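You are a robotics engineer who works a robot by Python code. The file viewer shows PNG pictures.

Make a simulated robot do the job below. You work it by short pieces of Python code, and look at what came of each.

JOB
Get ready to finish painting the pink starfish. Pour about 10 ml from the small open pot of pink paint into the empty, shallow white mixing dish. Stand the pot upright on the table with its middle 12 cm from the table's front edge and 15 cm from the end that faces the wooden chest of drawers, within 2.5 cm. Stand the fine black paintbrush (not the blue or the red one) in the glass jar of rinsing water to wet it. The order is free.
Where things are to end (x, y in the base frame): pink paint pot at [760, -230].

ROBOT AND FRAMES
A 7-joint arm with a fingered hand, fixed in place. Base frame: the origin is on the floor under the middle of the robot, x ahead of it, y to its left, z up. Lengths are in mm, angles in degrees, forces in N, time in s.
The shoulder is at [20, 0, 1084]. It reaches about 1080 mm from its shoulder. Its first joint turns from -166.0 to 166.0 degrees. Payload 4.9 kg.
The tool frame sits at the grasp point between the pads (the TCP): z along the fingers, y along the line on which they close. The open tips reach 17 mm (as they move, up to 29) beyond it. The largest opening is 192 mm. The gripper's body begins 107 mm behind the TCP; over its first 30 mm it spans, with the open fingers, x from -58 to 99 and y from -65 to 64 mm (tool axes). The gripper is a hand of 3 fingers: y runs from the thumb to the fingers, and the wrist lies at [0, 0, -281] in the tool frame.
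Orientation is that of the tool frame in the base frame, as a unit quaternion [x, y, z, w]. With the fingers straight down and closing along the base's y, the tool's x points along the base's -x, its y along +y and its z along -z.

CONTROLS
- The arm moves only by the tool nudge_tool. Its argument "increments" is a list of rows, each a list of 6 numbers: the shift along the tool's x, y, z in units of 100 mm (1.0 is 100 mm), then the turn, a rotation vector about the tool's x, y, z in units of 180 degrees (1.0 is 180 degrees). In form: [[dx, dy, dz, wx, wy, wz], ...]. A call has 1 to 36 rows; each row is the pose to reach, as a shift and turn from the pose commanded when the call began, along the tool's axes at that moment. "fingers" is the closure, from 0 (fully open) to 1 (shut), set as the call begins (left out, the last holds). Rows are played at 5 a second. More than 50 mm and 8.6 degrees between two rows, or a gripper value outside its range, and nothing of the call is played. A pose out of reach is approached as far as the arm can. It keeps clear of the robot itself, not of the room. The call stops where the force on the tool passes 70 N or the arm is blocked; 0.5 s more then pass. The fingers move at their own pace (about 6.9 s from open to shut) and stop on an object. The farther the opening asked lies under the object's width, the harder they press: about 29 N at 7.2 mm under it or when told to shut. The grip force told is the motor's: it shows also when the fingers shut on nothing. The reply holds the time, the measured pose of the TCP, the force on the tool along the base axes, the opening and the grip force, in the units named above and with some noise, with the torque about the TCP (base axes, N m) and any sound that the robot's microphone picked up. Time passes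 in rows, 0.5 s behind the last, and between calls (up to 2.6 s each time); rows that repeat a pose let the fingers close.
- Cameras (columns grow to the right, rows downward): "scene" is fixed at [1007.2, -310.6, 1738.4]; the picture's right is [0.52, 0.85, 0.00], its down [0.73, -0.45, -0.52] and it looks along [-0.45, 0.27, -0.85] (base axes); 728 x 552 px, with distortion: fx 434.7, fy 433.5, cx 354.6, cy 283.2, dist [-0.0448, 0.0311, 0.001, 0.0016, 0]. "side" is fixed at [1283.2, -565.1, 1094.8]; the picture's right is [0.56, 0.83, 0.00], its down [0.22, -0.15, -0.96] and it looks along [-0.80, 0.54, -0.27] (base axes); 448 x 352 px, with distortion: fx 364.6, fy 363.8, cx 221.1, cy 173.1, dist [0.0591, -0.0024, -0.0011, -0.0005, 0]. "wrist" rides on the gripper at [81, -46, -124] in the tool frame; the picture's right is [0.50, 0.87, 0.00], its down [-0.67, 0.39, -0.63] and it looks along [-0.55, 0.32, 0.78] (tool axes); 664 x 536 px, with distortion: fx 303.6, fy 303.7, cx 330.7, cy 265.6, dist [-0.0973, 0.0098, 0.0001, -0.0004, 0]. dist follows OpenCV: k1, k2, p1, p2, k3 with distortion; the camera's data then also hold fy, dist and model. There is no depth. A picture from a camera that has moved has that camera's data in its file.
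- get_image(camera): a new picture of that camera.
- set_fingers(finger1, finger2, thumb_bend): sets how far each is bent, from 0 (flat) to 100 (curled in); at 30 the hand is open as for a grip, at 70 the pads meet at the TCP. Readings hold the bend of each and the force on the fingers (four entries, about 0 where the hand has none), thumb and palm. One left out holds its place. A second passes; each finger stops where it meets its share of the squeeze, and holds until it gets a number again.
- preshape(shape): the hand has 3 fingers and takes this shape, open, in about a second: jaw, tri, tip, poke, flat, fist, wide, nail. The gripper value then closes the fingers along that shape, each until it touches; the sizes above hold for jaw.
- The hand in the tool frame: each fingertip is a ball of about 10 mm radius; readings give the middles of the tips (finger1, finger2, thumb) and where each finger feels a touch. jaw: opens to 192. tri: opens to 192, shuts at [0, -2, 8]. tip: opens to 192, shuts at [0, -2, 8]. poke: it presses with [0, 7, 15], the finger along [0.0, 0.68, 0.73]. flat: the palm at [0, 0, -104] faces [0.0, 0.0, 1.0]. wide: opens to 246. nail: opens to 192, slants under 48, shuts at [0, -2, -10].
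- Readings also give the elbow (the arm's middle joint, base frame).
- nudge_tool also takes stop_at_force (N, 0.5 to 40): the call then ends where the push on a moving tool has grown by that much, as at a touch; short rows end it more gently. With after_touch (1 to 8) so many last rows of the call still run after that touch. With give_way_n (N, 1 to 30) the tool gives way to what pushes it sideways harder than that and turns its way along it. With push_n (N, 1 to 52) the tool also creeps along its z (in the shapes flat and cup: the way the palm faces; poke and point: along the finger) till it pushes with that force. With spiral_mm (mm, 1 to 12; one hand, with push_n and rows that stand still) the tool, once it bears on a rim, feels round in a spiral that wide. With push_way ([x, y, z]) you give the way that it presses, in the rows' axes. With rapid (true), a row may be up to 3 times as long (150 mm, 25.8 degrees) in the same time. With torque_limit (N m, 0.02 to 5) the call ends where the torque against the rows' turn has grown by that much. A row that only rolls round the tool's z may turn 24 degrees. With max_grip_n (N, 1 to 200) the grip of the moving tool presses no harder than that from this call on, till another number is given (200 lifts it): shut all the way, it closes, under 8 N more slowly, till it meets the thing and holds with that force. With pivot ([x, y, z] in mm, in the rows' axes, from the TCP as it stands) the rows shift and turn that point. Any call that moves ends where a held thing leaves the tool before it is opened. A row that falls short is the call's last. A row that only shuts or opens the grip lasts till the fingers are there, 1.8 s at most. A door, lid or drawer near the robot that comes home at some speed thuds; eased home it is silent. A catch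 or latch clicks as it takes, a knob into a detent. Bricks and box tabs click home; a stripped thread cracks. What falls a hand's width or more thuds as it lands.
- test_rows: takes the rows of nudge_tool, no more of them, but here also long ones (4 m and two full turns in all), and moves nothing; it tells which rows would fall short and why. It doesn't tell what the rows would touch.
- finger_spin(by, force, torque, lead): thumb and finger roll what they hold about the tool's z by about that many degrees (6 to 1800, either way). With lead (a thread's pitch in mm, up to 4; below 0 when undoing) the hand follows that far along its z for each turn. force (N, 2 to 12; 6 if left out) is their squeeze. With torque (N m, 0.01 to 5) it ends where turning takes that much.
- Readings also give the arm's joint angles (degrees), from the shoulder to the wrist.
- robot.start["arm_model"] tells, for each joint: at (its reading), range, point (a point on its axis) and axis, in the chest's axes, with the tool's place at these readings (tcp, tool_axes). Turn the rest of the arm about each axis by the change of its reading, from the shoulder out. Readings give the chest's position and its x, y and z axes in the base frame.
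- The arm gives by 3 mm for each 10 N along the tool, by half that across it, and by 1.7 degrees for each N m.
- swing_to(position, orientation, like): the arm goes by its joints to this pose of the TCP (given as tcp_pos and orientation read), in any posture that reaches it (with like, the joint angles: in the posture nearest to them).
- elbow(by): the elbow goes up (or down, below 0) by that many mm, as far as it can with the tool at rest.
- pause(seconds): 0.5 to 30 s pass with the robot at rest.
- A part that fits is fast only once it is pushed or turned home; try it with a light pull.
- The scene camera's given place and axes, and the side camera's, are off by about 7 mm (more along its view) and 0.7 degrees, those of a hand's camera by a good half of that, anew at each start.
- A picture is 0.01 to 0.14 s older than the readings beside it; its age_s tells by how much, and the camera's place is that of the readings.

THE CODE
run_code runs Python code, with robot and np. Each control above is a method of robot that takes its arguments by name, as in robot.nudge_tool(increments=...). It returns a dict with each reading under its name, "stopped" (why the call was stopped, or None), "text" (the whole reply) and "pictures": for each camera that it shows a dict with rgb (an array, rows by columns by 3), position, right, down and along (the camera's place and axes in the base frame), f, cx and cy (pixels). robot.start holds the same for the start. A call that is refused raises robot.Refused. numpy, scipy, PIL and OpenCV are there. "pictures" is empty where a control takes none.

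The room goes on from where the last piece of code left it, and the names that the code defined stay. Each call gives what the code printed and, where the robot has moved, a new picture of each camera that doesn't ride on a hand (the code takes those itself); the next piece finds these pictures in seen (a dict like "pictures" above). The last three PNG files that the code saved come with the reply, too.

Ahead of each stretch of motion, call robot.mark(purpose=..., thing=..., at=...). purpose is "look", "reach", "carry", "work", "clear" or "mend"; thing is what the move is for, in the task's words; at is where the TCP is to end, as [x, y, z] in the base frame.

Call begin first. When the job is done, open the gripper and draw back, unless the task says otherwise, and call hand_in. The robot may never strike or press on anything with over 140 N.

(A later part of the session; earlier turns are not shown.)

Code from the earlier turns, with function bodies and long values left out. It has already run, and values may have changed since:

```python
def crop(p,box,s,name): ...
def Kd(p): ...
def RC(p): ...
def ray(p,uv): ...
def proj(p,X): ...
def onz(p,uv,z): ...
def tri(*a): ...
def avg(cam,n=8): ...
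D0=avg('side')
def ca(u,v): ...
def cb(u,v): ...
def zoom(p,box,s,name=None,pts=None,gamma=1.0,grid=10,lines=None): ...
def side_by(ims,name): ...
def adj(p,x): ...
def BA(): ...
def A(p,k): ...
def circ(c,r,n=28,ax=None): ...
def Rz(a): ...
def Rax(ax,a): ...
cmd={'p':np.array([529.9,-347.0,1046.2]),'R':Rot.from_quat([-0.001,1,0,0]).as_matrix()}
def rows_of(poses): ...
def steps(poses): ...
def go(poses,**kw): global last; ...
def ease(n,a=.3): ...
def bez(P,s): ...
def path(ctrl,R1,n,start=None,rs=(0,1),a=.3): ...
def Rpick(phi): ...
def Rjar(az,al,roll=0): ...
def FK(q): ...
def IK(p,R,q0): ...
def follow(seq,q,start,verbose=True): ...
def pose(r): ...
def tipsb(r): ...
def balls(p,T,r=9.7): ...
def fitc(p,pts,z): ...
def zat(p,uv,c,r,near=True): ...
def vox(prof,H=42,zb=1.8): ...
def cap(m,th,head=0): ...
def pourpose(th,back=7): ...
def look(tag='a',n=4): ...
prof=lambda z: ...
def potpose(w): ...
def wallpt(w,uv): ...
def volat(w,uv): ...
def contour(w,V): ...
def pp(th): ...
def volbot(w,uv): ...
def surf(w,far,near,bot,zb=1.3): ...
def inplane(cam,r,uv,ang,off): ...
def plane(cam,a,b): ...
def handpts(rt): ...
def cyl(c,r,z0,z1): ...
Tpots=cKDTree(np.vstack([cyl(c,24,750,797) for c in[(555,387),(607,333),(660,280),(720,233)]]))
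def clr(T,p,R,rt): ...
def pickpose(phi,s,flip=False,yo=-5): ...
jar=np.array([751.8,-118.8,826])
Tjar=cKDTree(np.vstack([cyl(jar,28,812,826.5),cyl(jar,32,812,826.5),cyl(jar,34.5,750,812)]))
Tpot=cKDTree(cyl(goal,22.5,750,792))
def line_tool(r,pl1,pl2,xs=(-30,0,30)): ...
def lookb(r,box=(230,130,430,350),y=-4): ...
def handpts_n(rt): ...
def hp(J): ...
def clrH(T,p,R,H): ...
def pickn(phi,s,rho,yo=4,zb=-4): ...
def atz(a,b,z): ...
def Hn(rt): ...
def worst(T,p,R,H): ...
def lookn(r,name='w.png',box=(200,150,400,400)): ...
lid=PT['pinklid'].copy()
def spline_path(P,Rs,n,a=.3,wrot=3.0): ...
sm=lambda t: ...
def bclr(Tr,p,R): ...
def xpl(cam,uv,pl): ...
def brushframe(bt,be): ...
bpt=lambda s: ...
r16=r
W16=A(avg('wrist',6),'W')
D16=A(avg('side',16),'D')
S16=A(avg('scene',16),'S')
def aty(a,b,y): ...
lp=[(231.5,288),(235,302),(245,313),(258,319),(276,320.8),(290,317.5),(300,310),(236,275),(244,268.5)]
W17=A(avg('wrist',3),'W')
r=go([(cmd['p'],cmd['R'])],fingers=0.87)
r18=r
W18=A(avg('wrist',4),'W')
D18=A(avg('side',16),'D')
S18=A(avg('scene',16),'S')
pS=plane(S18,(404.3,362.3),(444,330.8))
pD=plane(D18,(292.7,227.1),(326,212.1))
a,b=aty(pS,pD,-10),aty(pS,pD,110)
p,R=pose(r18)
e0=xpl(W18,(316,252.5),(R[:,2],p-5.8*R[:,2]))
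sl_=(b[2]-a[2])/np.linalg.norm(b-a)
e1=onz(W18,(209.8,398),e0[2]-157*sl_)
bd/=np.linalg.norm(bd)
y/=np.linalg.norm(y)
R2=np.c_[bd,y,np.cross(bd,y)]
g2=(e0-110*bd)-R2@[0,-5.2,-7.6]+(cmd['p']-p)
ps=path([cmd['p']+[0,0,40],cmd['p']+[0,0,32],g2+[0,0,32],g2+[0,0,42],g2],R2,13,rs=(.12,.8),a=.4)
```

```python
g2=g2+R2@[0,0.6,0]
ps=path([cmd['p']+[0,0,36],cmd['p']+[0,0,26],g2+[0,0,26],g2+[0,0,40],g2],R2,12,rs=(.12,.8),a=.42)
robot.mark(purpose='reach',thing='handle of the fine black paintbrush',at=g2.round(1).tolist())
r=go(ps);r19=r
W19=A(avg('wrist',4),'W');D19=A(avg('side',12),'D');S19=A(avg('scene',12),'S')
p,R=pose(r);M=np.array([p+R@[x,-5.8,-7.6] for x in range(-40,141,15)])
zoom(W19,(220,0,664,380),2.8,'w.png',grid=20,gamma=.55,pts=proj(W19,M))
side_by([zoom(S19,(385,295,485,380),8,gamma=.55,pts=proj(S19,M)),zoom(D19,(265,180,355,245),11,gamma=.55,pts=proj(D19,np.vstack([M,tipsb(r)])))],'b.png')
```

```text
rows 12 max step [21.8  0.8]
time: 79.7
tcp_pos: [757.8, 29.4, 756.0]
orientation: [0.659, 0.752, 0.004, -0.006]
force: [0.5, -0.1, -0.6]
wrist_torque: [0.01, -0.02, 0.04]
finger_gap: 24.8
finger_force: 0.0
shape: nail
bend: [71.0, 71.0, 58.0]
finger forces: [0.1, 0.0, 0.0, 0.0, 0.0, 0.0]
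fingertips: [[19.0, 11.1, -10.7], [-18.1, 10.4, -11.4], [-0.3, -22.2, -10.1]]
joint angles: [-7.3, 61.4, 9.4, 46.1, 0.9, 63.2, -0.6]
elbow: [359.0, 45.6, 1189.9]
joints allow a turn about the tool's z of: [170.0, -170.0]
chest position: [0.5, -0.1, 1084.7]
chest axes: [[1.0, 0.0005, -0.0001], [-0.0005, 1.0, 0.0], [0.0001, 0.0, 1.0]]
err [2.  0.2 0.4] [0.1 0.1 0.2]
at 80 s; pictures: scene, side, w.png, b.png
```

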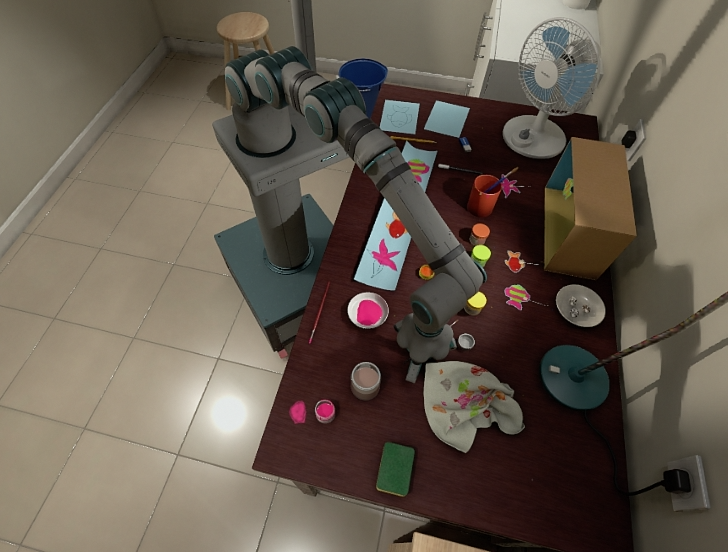

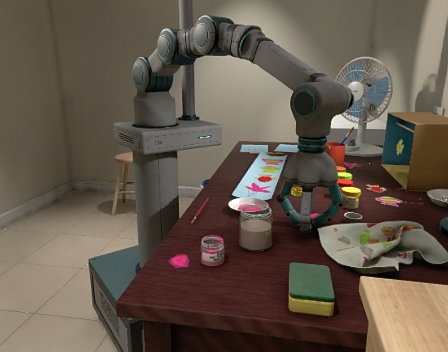

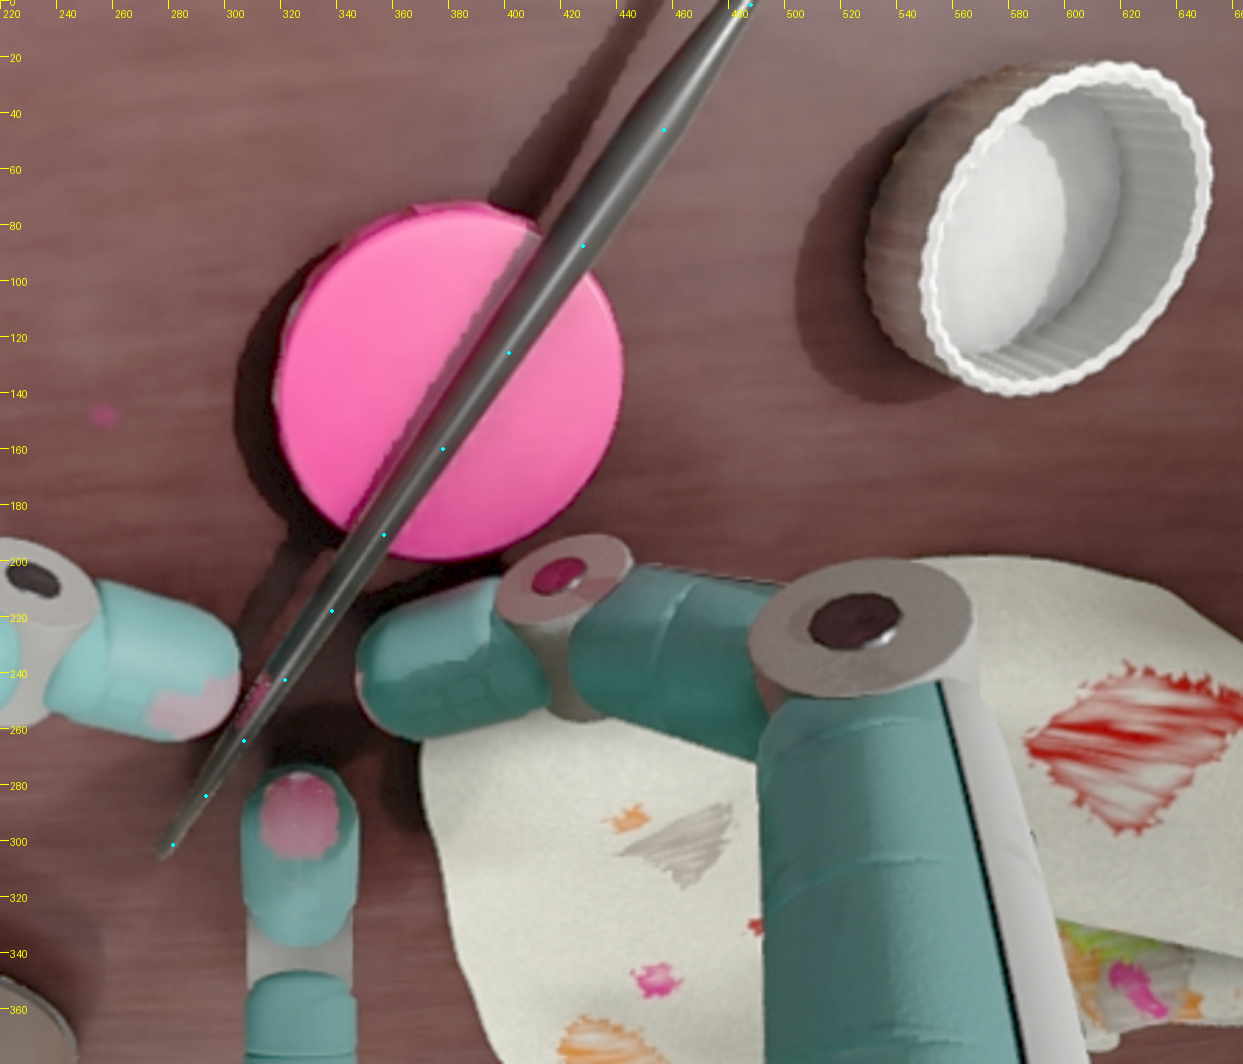

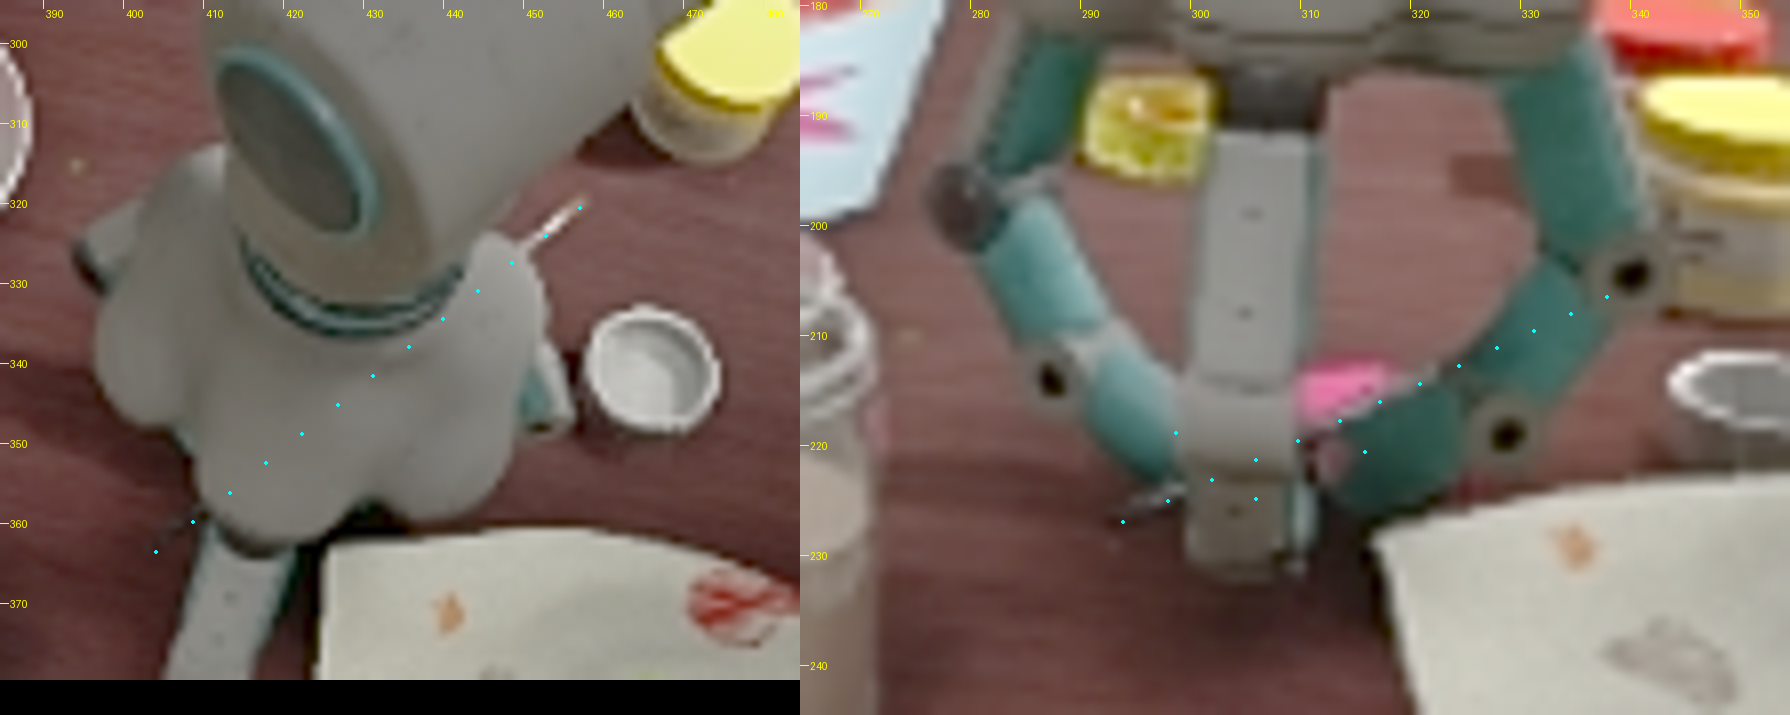

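```python
tgt=cmd['p']+cmd['R']@[0,-2.4,0]
r=go([(tgt,cmd['R'])]*6,fingers=1.0,max_grip_n=5);r20=r
W20=A(avg('wrist',3),'W')
if r['finger forces'][4]>1.5:
    robot.mark(purpose='carry',thing='fine black paintbrush, to the jar of rinsing water',at=[756,-175,870])
    r=go(path([cmd['p']+[0,0,22]],cmd['R'],5,a=.45))
r21=r
W21=A(avg('wrist',4),'W');D21=A(avg('side',16),'D');S21=A(avg('scene',16),'S')
p,R=pose(r);M=np.array([p+R@[x,-4.4,-6] for x in range(-40,141,15)])
side_by([zoom(W20,(240,0,540,340),2.8,grid=20,gamma=.55),zoom(W21,(240,0,540,340),2.8,grid=20,gamma=.55,pts=proj(W21,M))],'w.png')
side_by([zoom(S21,(385,295,485,380),8,gamma=.55,pts=proj(S21,M)),zoom(D21,(265,180,355,245),11,gamma=.55,pts=proj(D21,M))],'b.png')
```

```text
rows 6 max step [2.4 0. ]
time: 81.4
tcp_pos: [756.5, 29.1, 755.8]
orientation: [0.659, 0.752, 0.004, -0.006]
force: [0.3, 0.3, 1.1]
mean force: [-0.05, 0.09, -0.23]
wrist_torque: [0.03, 0.02, 0.02]
finger_gap: 5.8
finger_force: 4.8
shape: nail
bend: [75.0, 74.0, 62.0]
finger forces: [4.7, 3.4, 0.0, 0.0, 4.0, 0.0]
fingertips: [[6.8, 4.8, -11.6], [-10.1, 5.7, -11.1], [0.0, -12.9, -11.3]]
touch: [[2.8, 0.4, -5.9], [-4.2, 2.6, -5.3], [1.2, -6.5, -6.2]]
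joint angles: [-7.3, 60.8, 9.7, 46.7, 0.9, 62.9, -0.6]
elbow: [357.5, 41.8, 1195.0]
joints allow a turn about the tool's z of: [170.0, -170.0]
chest position: [0.5, -0.1, 1084.7]
chest axes: [[1.0, 0.0005, -0.0001], [-0.0005, 1.0, 0.0], [0.0001, 0.0, 1.0]]
err [3.1 0.2 0.2] [0.1 0.1 0.2]
rows 5 max step [7.9 0. ]
time: 82.7
tcp_pos: [756.3, 28.4, 777.8]
orientation: [0.659, 0.752, 0.005, -0.005]
force: [0.7, -0.8, 0.1]
wrist_torque: [0.0, -0.02, 0.0]
finger_gap: 5.7
finger_force: 5.2
shape: nail
bend: [75.0, 74.0, 62.0]
finger forces: [5.4, 3.8, 0.0, 0.0, 4.0, 0.0]
fingertips: [[6.8, 4.8, -11.6], [-9.9, 6.7, -11.1], [0.0, -12.9, -11.3]]
touch: [[3.0, -0.3, -6.2], [-4.2, 2.4, -5.6], [1.0, -5.5, -6.2]]
joint angles: [-7.2, 59.0, 9.3, 47.4, 0.8, 64.3, -0.6]
elbow: [356.6, 45.2, 1210.3]
joints allow a turn about the tool's z of: [170.0, -170.0]
chest position: [0.5, -0.1, 1084.7]
chest axes: [[1.0, 0.0005, -0.0001], [-0.0005, 1.0, 0.0], [0.0001, 0.0, 1.0]]
err [ 2.9 -0.5  0.2] [ 0.1 -0.   0.2]
at 83 s; pictures: scene, side, w.png, b.png
```

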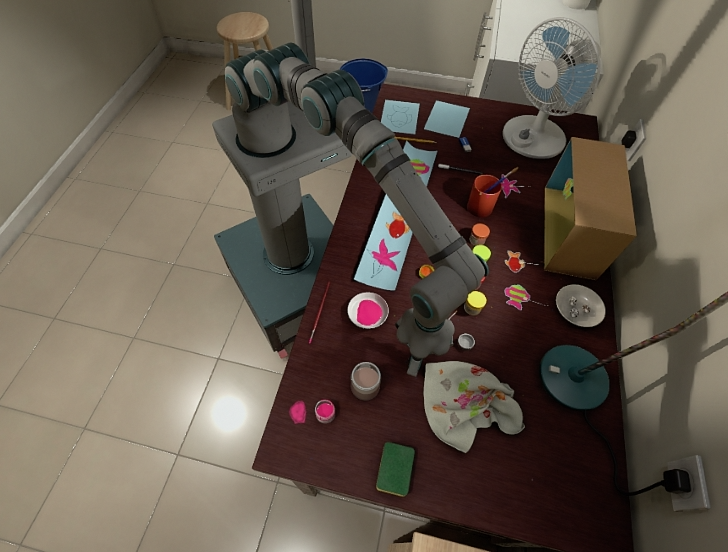

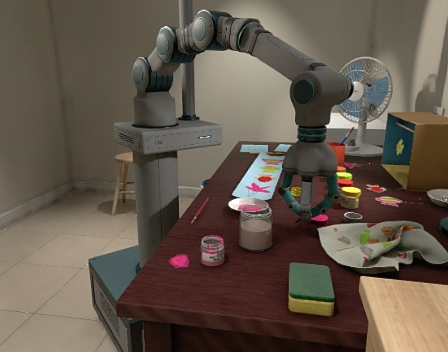

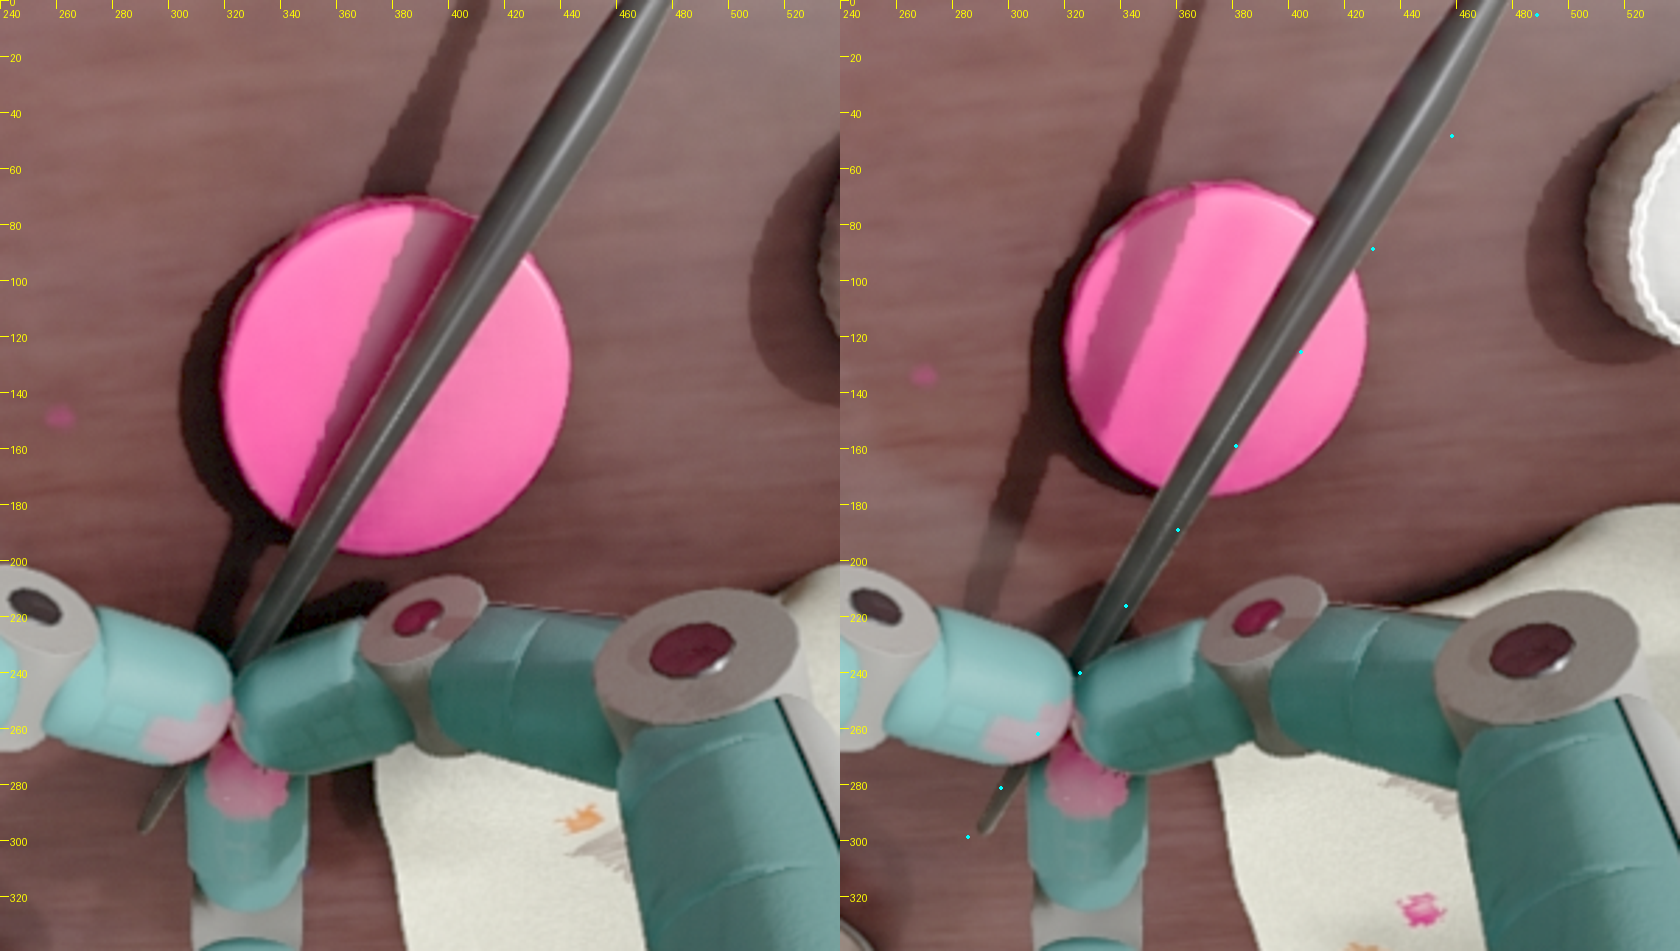

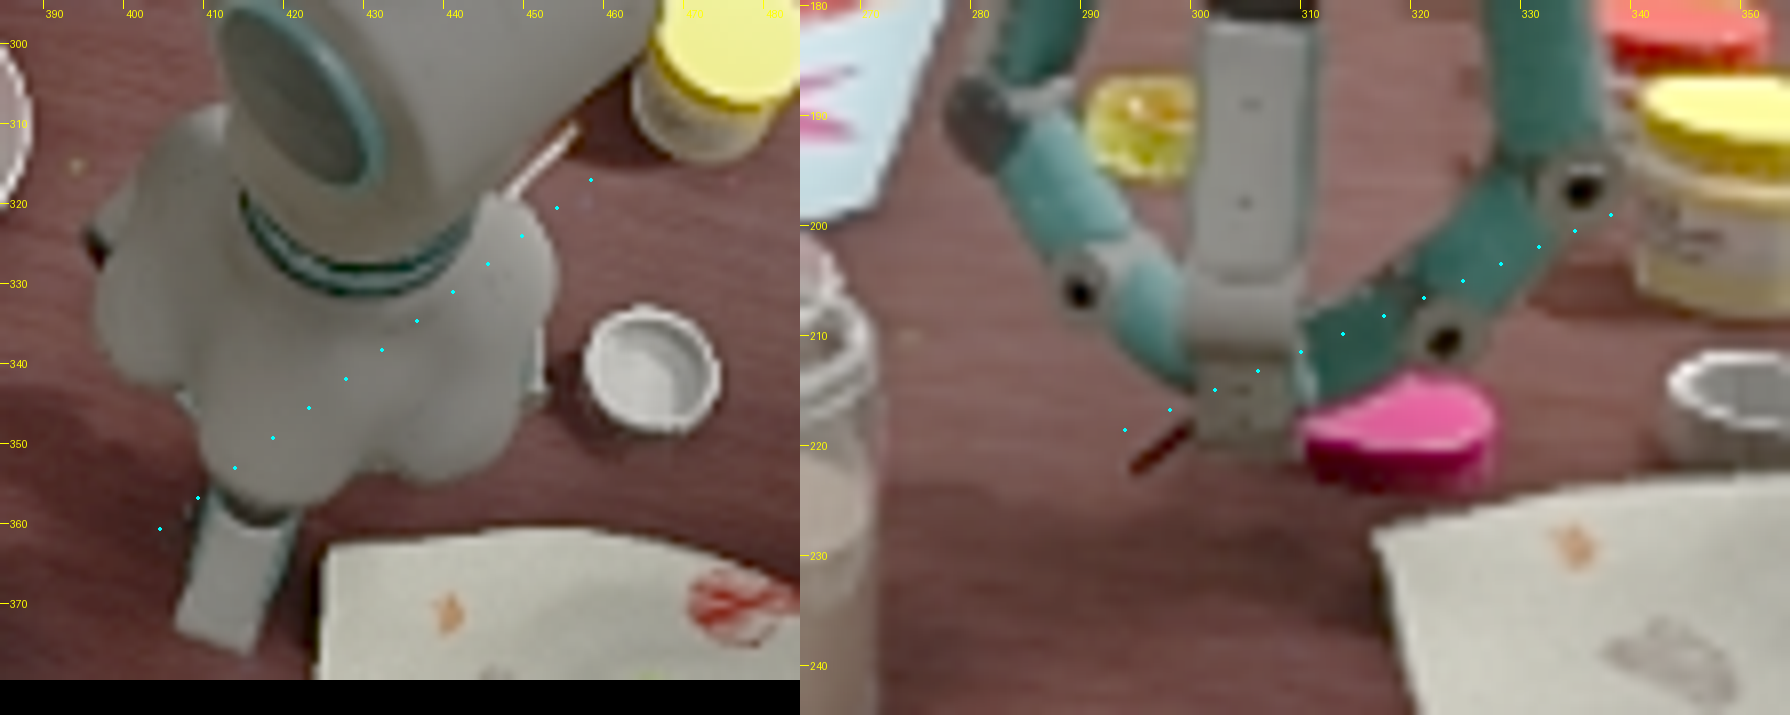

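```python
p,R=pose(r21);pw=plane(W21,(473,0),(290.5,297))
off=np.array([2,-1,2.])  # reading minus what the standing cameras show here
def sh(c): c=dict(c);c['position']=c['position']+off;return c
a=R.T@(xpl(sh(S21),(456.6,309.8),pw)-p);b,e=tri((sh(D21),(294.7,222.3)),(W21,(290.5,297)));b=R.T@(b-p);print(a,b,e,np.linalg.norm(a-b))
print('no offset',R.T@(xpl(S21,(456.6,309.8),pw)-p),R.T@(tri((D21,(294.7,222.3)),(W21,(290.5,297)))[0]-p))
side_by([zoom(D21,(315,175,355,215),18,gamma=.55,grid=5,pts=proj(sh(D21),[p+R@a])),zoom(D0,(315,175,355,215),18,gamma=.55,grid=5)],'b.png')
```

```text
[142.1 -16.1 -23. ] [-42.4  -0.2  -0.5] [0.5, 0.5] 186.58248854009497
no offset [140.9 -16.8 -25.8] [-43.4  -0.2   0.3]
at 83 s; pictures: b.png
```

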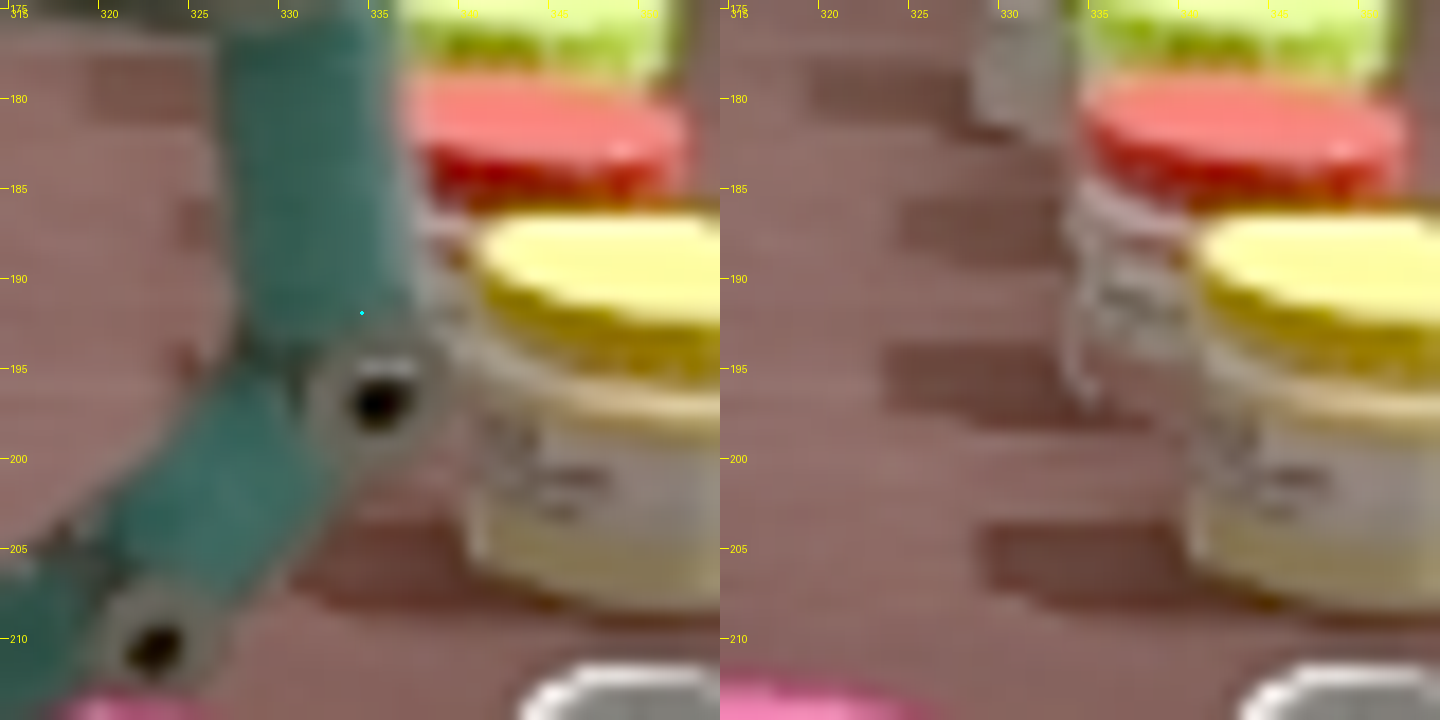

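```python
bt=np.array([142,-16.3,-24.]);be=np.array([-42.7,-.2,-.3]);B=brushframe(bt,be)
def jarpose(az,roll,rt,zt,lean=32):
    R=Rjar(az,lean)@Rax([1,0,0],roll)@B.T; u=np.array([np.cos(np.radians(az)),np.sin(np.radians(az)),0])
    return np.array([jar[0],jar[1],zt])-rt*u-R@bt,R
q0=np.array(r21['joint angles'])
for az in(-85,-70,-55):
  for roll in(-30,-15,0,15):
    P1,R1=jarpose(az,roll,21,757)
    print(az,roll,'jar',worst(Tjar,P1,R1,Hn(24)),'pot',round(clrH(Tpot,P1,R1,Hn(24))),'low',round(((P1+Hn(24)[:,:3]@R1.T)[:,2]-Hn(24)[:,3]).min()),'z',R1[:,2]*100)
    if roll in(-15,): follow([jarpose(az,roll,-8,838),(P1,R1)],q0,(cmd['p'],cmd['R']))
```

```text
-85 -30 jar (15.6, [62.0, 36.0, -55.0]) pot 77 low 813 z [ 56.3 -74.9 -34.8]
-85 -15 jar (12.8, [59.0, 34.0, -51.0]) pot 80 low 823 z [ 33.2 -85.4 -40. ]
[ 764.7 -206.5  958.4] q [ -3.6  32.5  29.3  72.5 -84.   61.4  52.6] err 0.0 elbow [ 295.1   17.1 1288.2] wrist [ 671.3   33.6 1071. ] min|q6| 54.0
[ 762.2 -177.6  877.4] q [ -6.   39.7  31.3  69.3 -85.5  62.5  59.6] err 0.0 elbow [ 318.3   31.1 1245.4] wrist [668.8  62.5 990. ] min|q6| 61.0
-85 0 jar (9.7, [54.0, 31.0, -43.0]) pot 76 low 830 z [  7.9 -90.5 -41.8]
-85 15 jar (8.3, [52.0, 30.0, -39.0]) pot 71 low 826 z [-17.9 -89.9 -40. ]
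-70 -30 jar (15.6, [62.0, 36.0, -55.0]) pot 71 low 813 z [ 73.8 -57.8 -34.8]
-70 -15 jar (12.8, [59.0, 34.0, -51.0]) pot 79 low 823 z [ 54.2 -73.9 -40. ]
[ 787.  -200.2  958.4] q [  0.3  22.9  38.1  75.8 -99.6  48.2  56.1] err 0.0 elbow [ 268.2   -1.6 1304.7] wrist [ 634.6    7.6 1071. ] min|q6| 45.0
[ 777.1 -172.9  877.4] q [  -1.8   28.7   41.6   73.4 -103.5   51.    64.7] err 0.0 elbow [ 290.9    8.4 1267. ] wrist [624.7  34.9 990. ] min|q6| 48.0
-70 0 jar (9.7, [54.0, 31.0, -43.0]) pot 81 low 830 z [ 31.1 -85.4 -41.8]
-70 15 jar (8.3, [52.0, 30.0, -39.0]) pot 77 low 826 z [  6.  -91.4 -40. ]
-55 -30 jar (15.6, [62.0, 36.0, -55.0]) pot 67 low 813 z [ 86.3 -36.7 -34.8]
-55 -15 jar (12.8, [59.0, 34.0, -51.0]) pot 76 low 823 z [ 71.5 -57.3 -40. ]
[ 806.9 -188.3  958.4] q [   5.8   12.8   51.5   71.5 -118.8   34.6   61.8] err 0.0 elbow [ 239.7  -22.6 1303.9] wrist [ 605.9  -27.  1071. ] min|q6| 33.0
[ 790.2 -164.5  877.4] q [   4.3   17.2   56.8   69.1 -125.1   39.3   71.2] err 0.0 elbow [ 258.   -17.9 1269.6] wrist [589.3  -3.3 990. ] min|q6| 35.0
-55 0 jar (9.7, [54.0, 31.0, -43.0]) pot 84 low 830 z [ 52.1 -74.4 -41.8]
-55 15 jar (8.3, [52.0, 30.0, -39.0]) pot 85 low 826 z [ 29.4 -86.8 -40. ]
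at 83 s; pictures: none, as the robot has not moved
```

```python
AZ,RO=-80,-10
P0_,RJ=jarpose(AZ,RO,-6,836)
t0=cmd['p']+cmd['R']@bt;t1_=P0_+RJ@bt
tp=path([t0+[0,-25,70],t1_+[0,20,70],t1_+[2,-10,30],t1_],RJ,18,start=(t0,cmd['R']),rs=(.03,.88),a=.35)
ps=[(t-R@bt,R) for t,R in tp]
cl=[min(bclr(T_,p,R) for p,R in ps) for T_ in(Tjar,Tpots)];print(cl,steps(ps));print(np.array([np.r_[p,t] for (p,_),(t,_) in zip(ps,tp)]))
tr=robot.test_rows(increments=rows_of(ps))['text'];print(tr)
if min(cl)>18 and tr.startswith('every'):
    robot.mark(purpose='carry',thing='fine black paintbrush, bristles down into the jar of rinsing water',at=jarpose(AZ,RO,21,757)[0].round(1).tolist())
    r=go(ps);r22=r
    W22=A(avg('wrist',4),'W');D22=A(avg('side',16),'D');S22=A(avg('scene',16),'S')
    p,R=cmd['p'],cmd['R'];M=np.vstack([np.linspace(p+R@bt,p+R@be,8),circ(jar,30)])
    zoom(W22,(0,0,664,536),1.6,'w.png',grid=50,gamma=.7,pts=proj(W22,M))
    side_by([zoom(S22,(310,335,400,425),9,gamma=.6,pts=proj(S22,M)),zoom(D22,(195,120,295,255),7,gamma=.6,pts=proj(D22,M))],'b.png')
```

```text
[24, 43] (np.float64(35.389410755256236), np.float64(6.688947260369383))
[[ 753.4   28.4  778.9  719.1  166.8  804.7]
 [ 753.5   26.   783.8  719.2  164.4  809.5]
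 [ 754.4   18.9  796.7  719.6  158.   818.1]
 [ 756.3    5.6  817.1  720.8  145.6  829. ]
 [ 759.   -13.5  841.3  722.9  126.9  840.4]
 [ 762.   -36.5  867.4  725.7  102.9  851.1]
 [ 764.9  -60.8  892.9  729.    75.7  860.1]
 [ 767.3  -84.   916.1  732.5   47.9  867. ]
 [ 769.2 -105.8  936.7  736.    19.6  872.2]
 [ 770.4 -126.3  954.7  739.6   -8.9  875.6]
 [ 771.1 -145.4  969.8  743.1  -37.5  877.1]
 [ 771.3 -163.   981.1  746.7  -66.1  876.1]
 [ 770.8 -177.7  987.   749.8  -92.   872.1]
 [ 770.9 -191.2  984.5  752.1 -112.3  864.3]
 [ 772.  -202.8  973.1  753.2 -124.   853. ]
 [ 772.  -204.9  962.8  753.2 -126.1  842.7]
 [ 771.7 -204.   957.5  752.9 -125.1  837.4]
 [ 771.7 -203.5  956.2  752.8 -124.7  836. ]]
every row is in reach
fingertips at the last pose, as now bent (base frame): [[775.0, -190.0, 956.0], [776.0, -197.0, 971.0], [758.0, -198.0, 959.0]]
rows 18 max step [35.4  6.7]
time: 86.6
tcp_pos: [773.6, -203.9, 955.4]
orientation: [0.54, 0.644, -0.262, 0.474]
force: [0.2, -0.4, -0.2]
wrist_torque: [0.01, -0.01, 0.0]
finger_gap: 5.7
finger_force: 5.0
shape: nail
bend: [75.0, 74.0, 62.0]
finger forces: [5.5, 4.0, 0.0, 0.0, 4.0, 0.1]
fingertips: [[6.8, 4.8, -11.6], [-9.9, 6.7, -11.1], [0.0, -12.9, -11.3]]
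touch: [[2.9, 0.3, -5.6], [-4.3, 2.9, -4.2], [1.2, -5.9, -6.2]]
joint angles: [-3.8, 36.4, 24.0, 73.2, -82.7, 61.4, 49.0]
elbow: [302.3, 19.4, 1283.3]
joints allow a turn about the tool's z of: [130.0, -220.0]
chest position: [0.5, -0.1, 1084.7]
chest axes: [[1.0, 0.0005, -0.0001], [-0.0005, 1.0, 0.0], [0.0001, 0.0, 1.0]]
err [ 1.9 -0.4 -0.8] [ 0.3 -0.2  0.1]
at 87 s; pictures: scene, side, w.png, b.png
```

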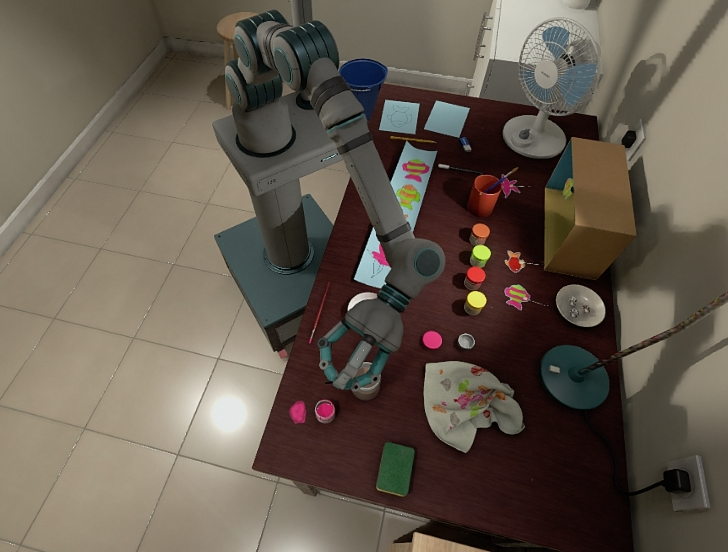

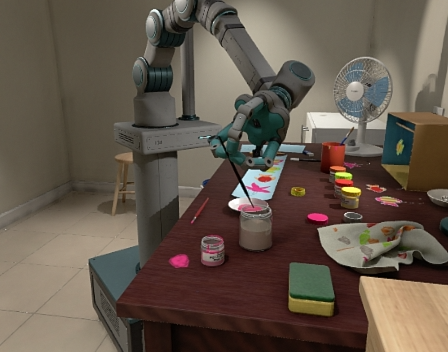

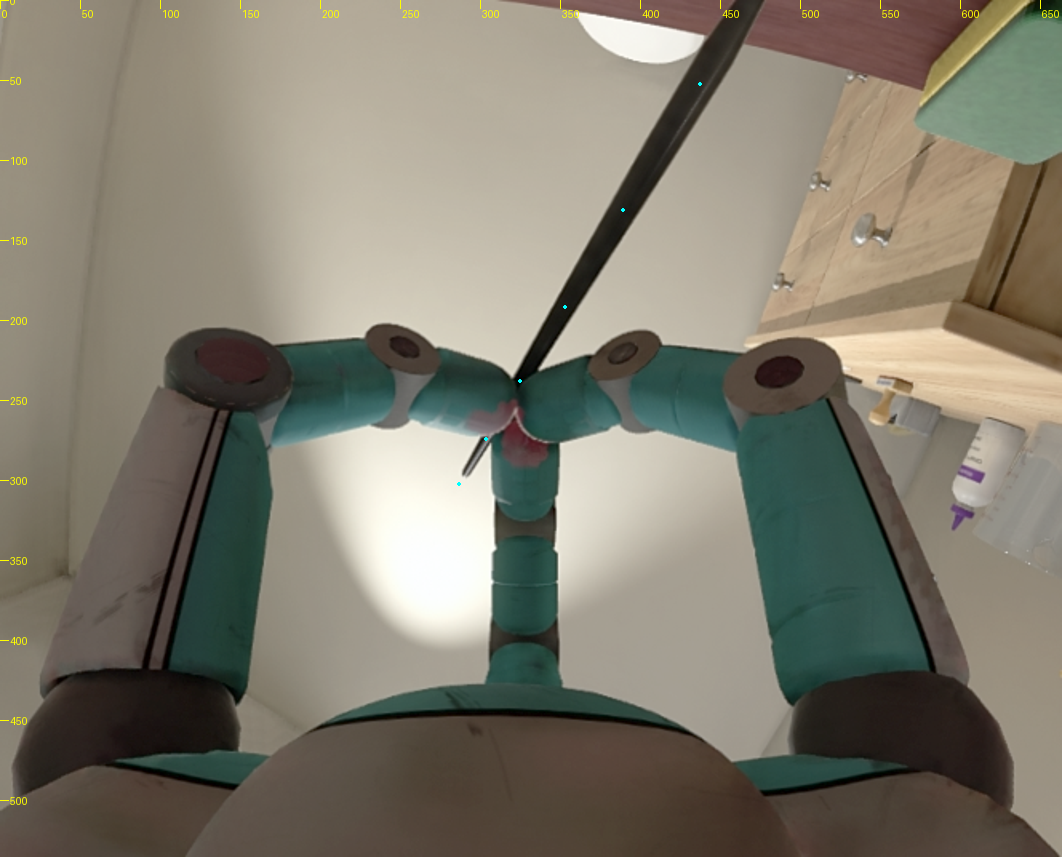

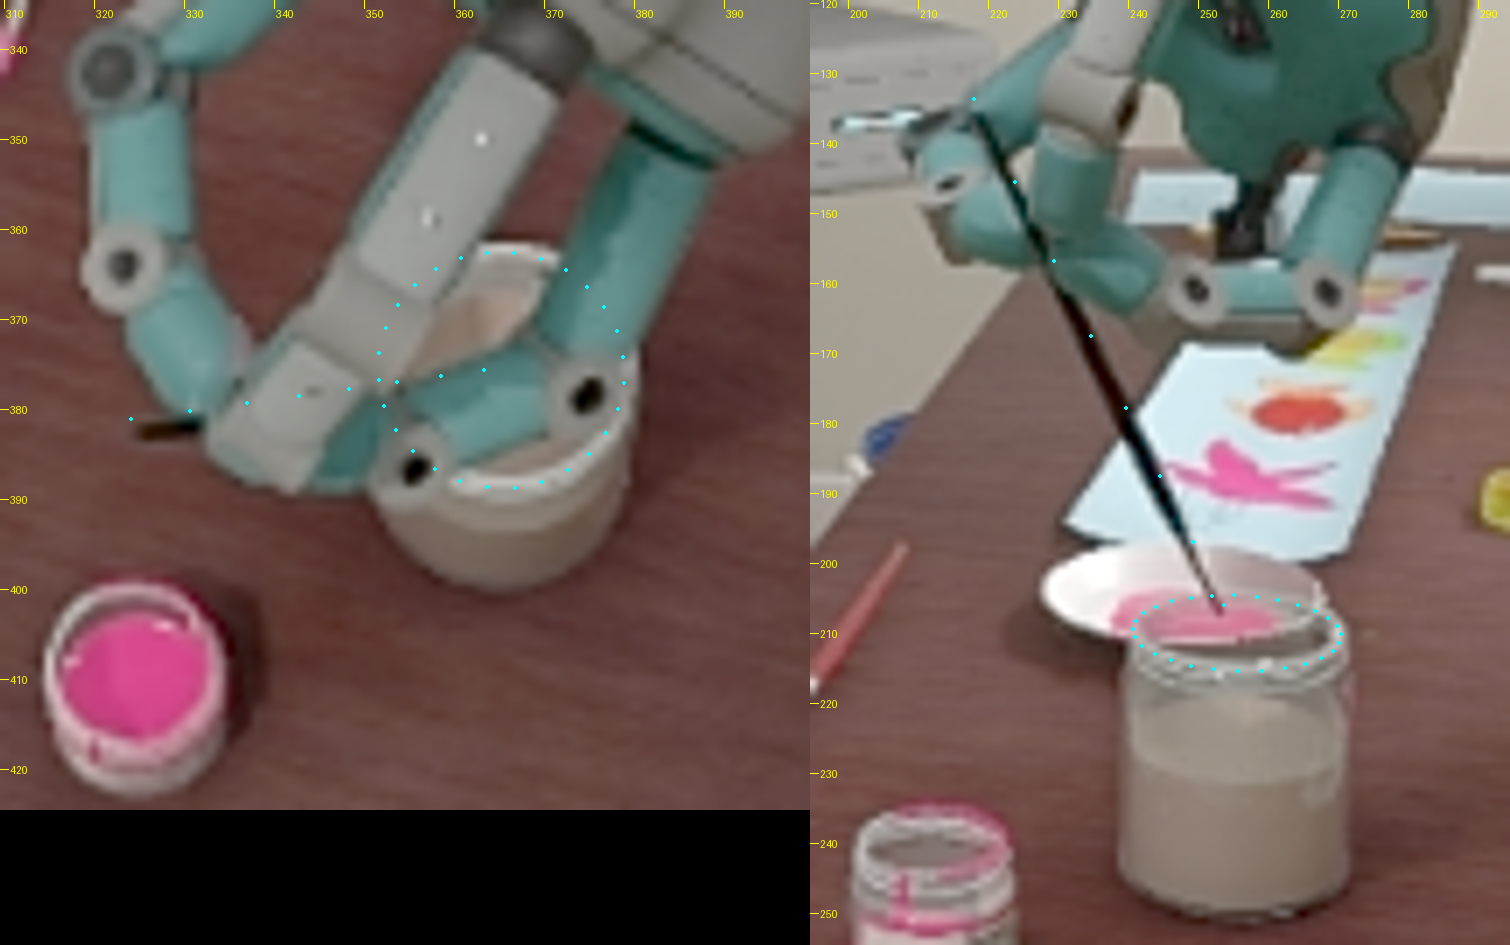

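```python
p,R=cmd['p'],cmd['R']
E,e=tri((S22,(324.4,382.6)),(D22,(217.8,135.5)));print(E-(p+R@be),e)
o,v=ray(D22,(253.5,207));guess=p+R@bt+(E-(p+R@be));Tp=o+v*((guess-o)@v);print(Tp-(p+R@bt),np.linalg.norm(Tp-E))
corr=Tp-(p+R@bt)
PJ=jarpose(AZ,RO,21,756.5)[0]-corr;print(PJ)
assert np.linalg.norm(corr)<9
r=go(path([PJ],RJ,10,a=.45));r23=r
W23=A(avg('wrist',4),'W');D23=A(avg('side',12),'D');S23=A(avg('scene',12),'S')
zoom(W23,(0,0,664,536),1.6,'w.png',grid=50,gamma=.7)
side_by([zoom(S23,(310,335,400,425),9,gamma=.6),zoom(D23,(205,150,305,260),8,gamma=.6)],'b.png')
```

```text
[ 1.4 -0.9 -2.9] [0.5, 0.5]
[ 0.8 -1.  -1.8] 186.02916076210795
[ 766.2 -175.9  878.5]
rows 10 max step [14.8  0. ]
time: 88.9
tcp_pos: [768.7, -176.4, 878.7]
orientation: [0.54, 0.644, -0.262, 0.474]
force: [-0.2, -0.5, 0.5]
wrist_torque: [0.02, 0.02, -0.01]
finger_gap: 5.7
finger_force: 5.1
shape: nail
bend: [75.0, 74.0, 62.0]
finger forces: [5.6, 4.0, 0.1, 0.1, 4.2, 0.0]
fingertips: [[6.8, 4.8, -11.6], [-9.9, 6.7, -11.1], [0.0, -12.9, -11.3]]
touch: [[3.0, -0.3, -4.9], [-4.2, 1.9, -4.8], [2.1, -6.0, -5.9]]
joint angles: [-6.1, 42.2, 26.6, 70.8, -84.3, 62.2, 56.1]
elbow: [324.2, 33.4, 1248.4]
joints allow a turn about the tool's z of: [120.0, -230.0]
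chest position: [0.5, -0.1, 1084.7]
chest axes: [[1.0, 0.0005, -0.0001], [-0.0005, 1.0, 0.0], [0.0001, 0.0, 1.0]]
err [ 2.5 -0.5  0.2] [ 0.3 -0.2  0.1]
at 89 s; pictures: scene, side, w.png, b.png
```

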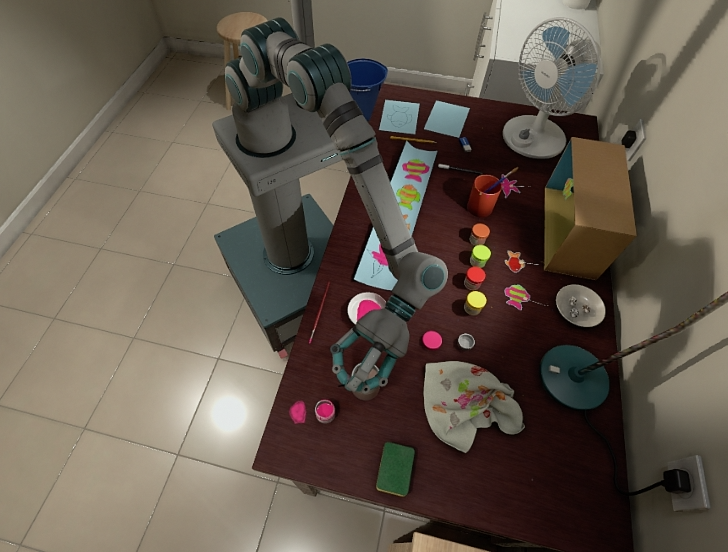

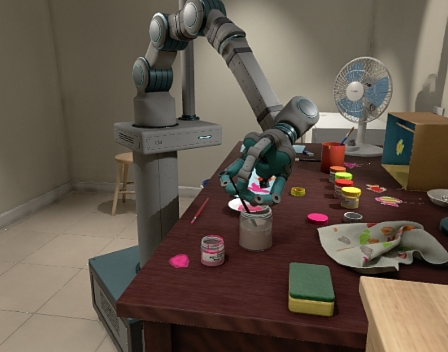

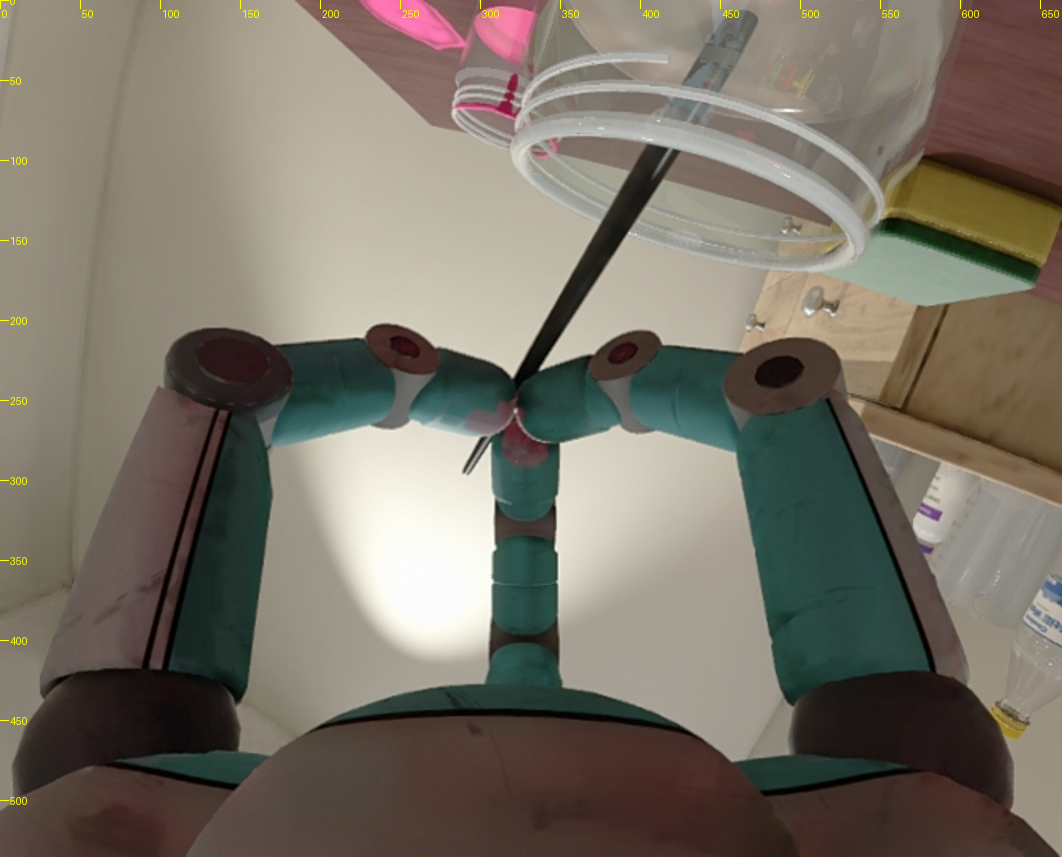

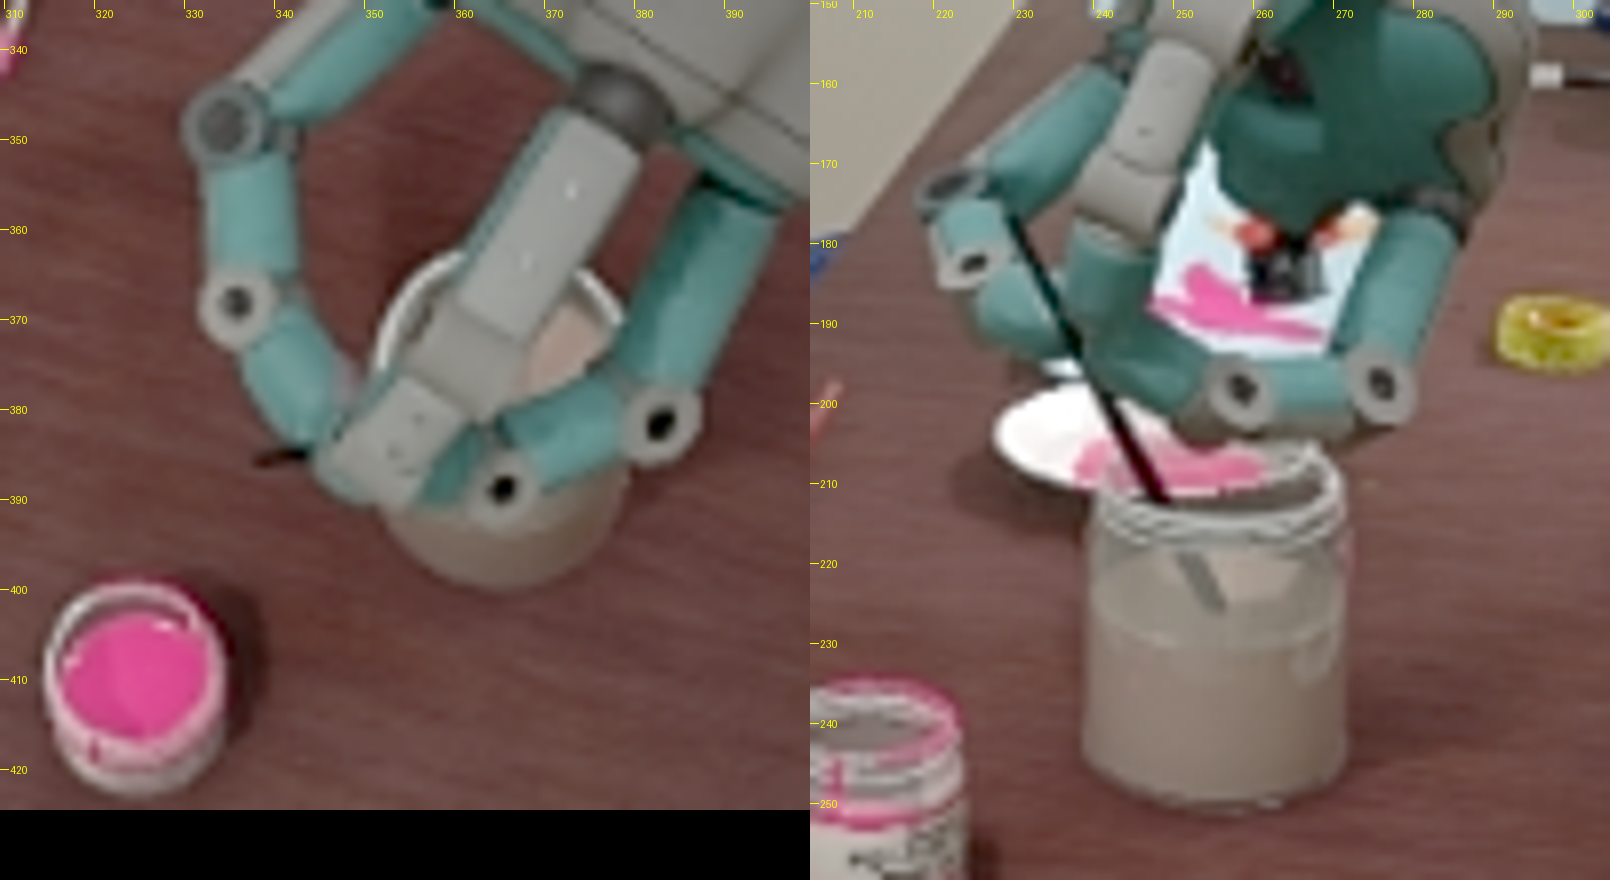

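```python
away=cmd['p']-70*RJ[:,2]+[-20,0,130]
robot.mark(purpose='clear',thing='fine black paintbrush in the jar',at=away.round(1).tolist())
r=go([(cmd['p'],cmd['R'])],fingers=0.855);r24=r
W24=A(avg('wrist',4),'W');D24=A(avg('side',12),'D');S24=A(avg('scene',12),'S')
zoom(W24,(0,0,664,536),1.6,'w.png',grid=50,gamma=.7)
side_by([zoom(S24,(310,335,400,425),9,gamma=.6),zoom(D24,(205,150,305,260),8,gamma=.6)],'b.png')
```

```text
rows 1 max step [0. 0.]
time: 89.9
tcp_pos: [768.5, -176.5, 878.5]
orientation: [0.54, 0.644, -0.262, 0.474]
force: [-0.7, -1.0, 0.2]
mean force: [-0.01, 0.3, 0.12]
wrist_torque: [0.01, 0.0, -0.01]
finger_gap: 27.1
finger_force: 0.0
shape: nail
bend: [71.0, 70.0, 57.0]
finger forces: [0.1, 0.0, 0.0, 0.1, 0.0, 0.0]
fingertips: [[19.8, 11.6, -10.1], [-20.1, 10.9, -10.5], [0.9, -24.1, -10.5]]
joint angles: [-6.1, 42.2, 26.6, 70.9, -84.4, 62.2, 56.1]
elbow: [324.2, 33.4, 1248.4]
joints allow a turn about the tool's z of: [120.0, -230.0]
chest position: [0.5, -0.1, 1084.7]
chest axes: [[1.0, 0.0005, -0.0001], [-0.0005, 1.0, 0.0], [0.0001, 0.0, 1.0]]
err [ 2.3 -0.6  0. ] [ 0.3 -0.2  0.1]
at 90 s; pictures: scene, side, w.png, b.png
```

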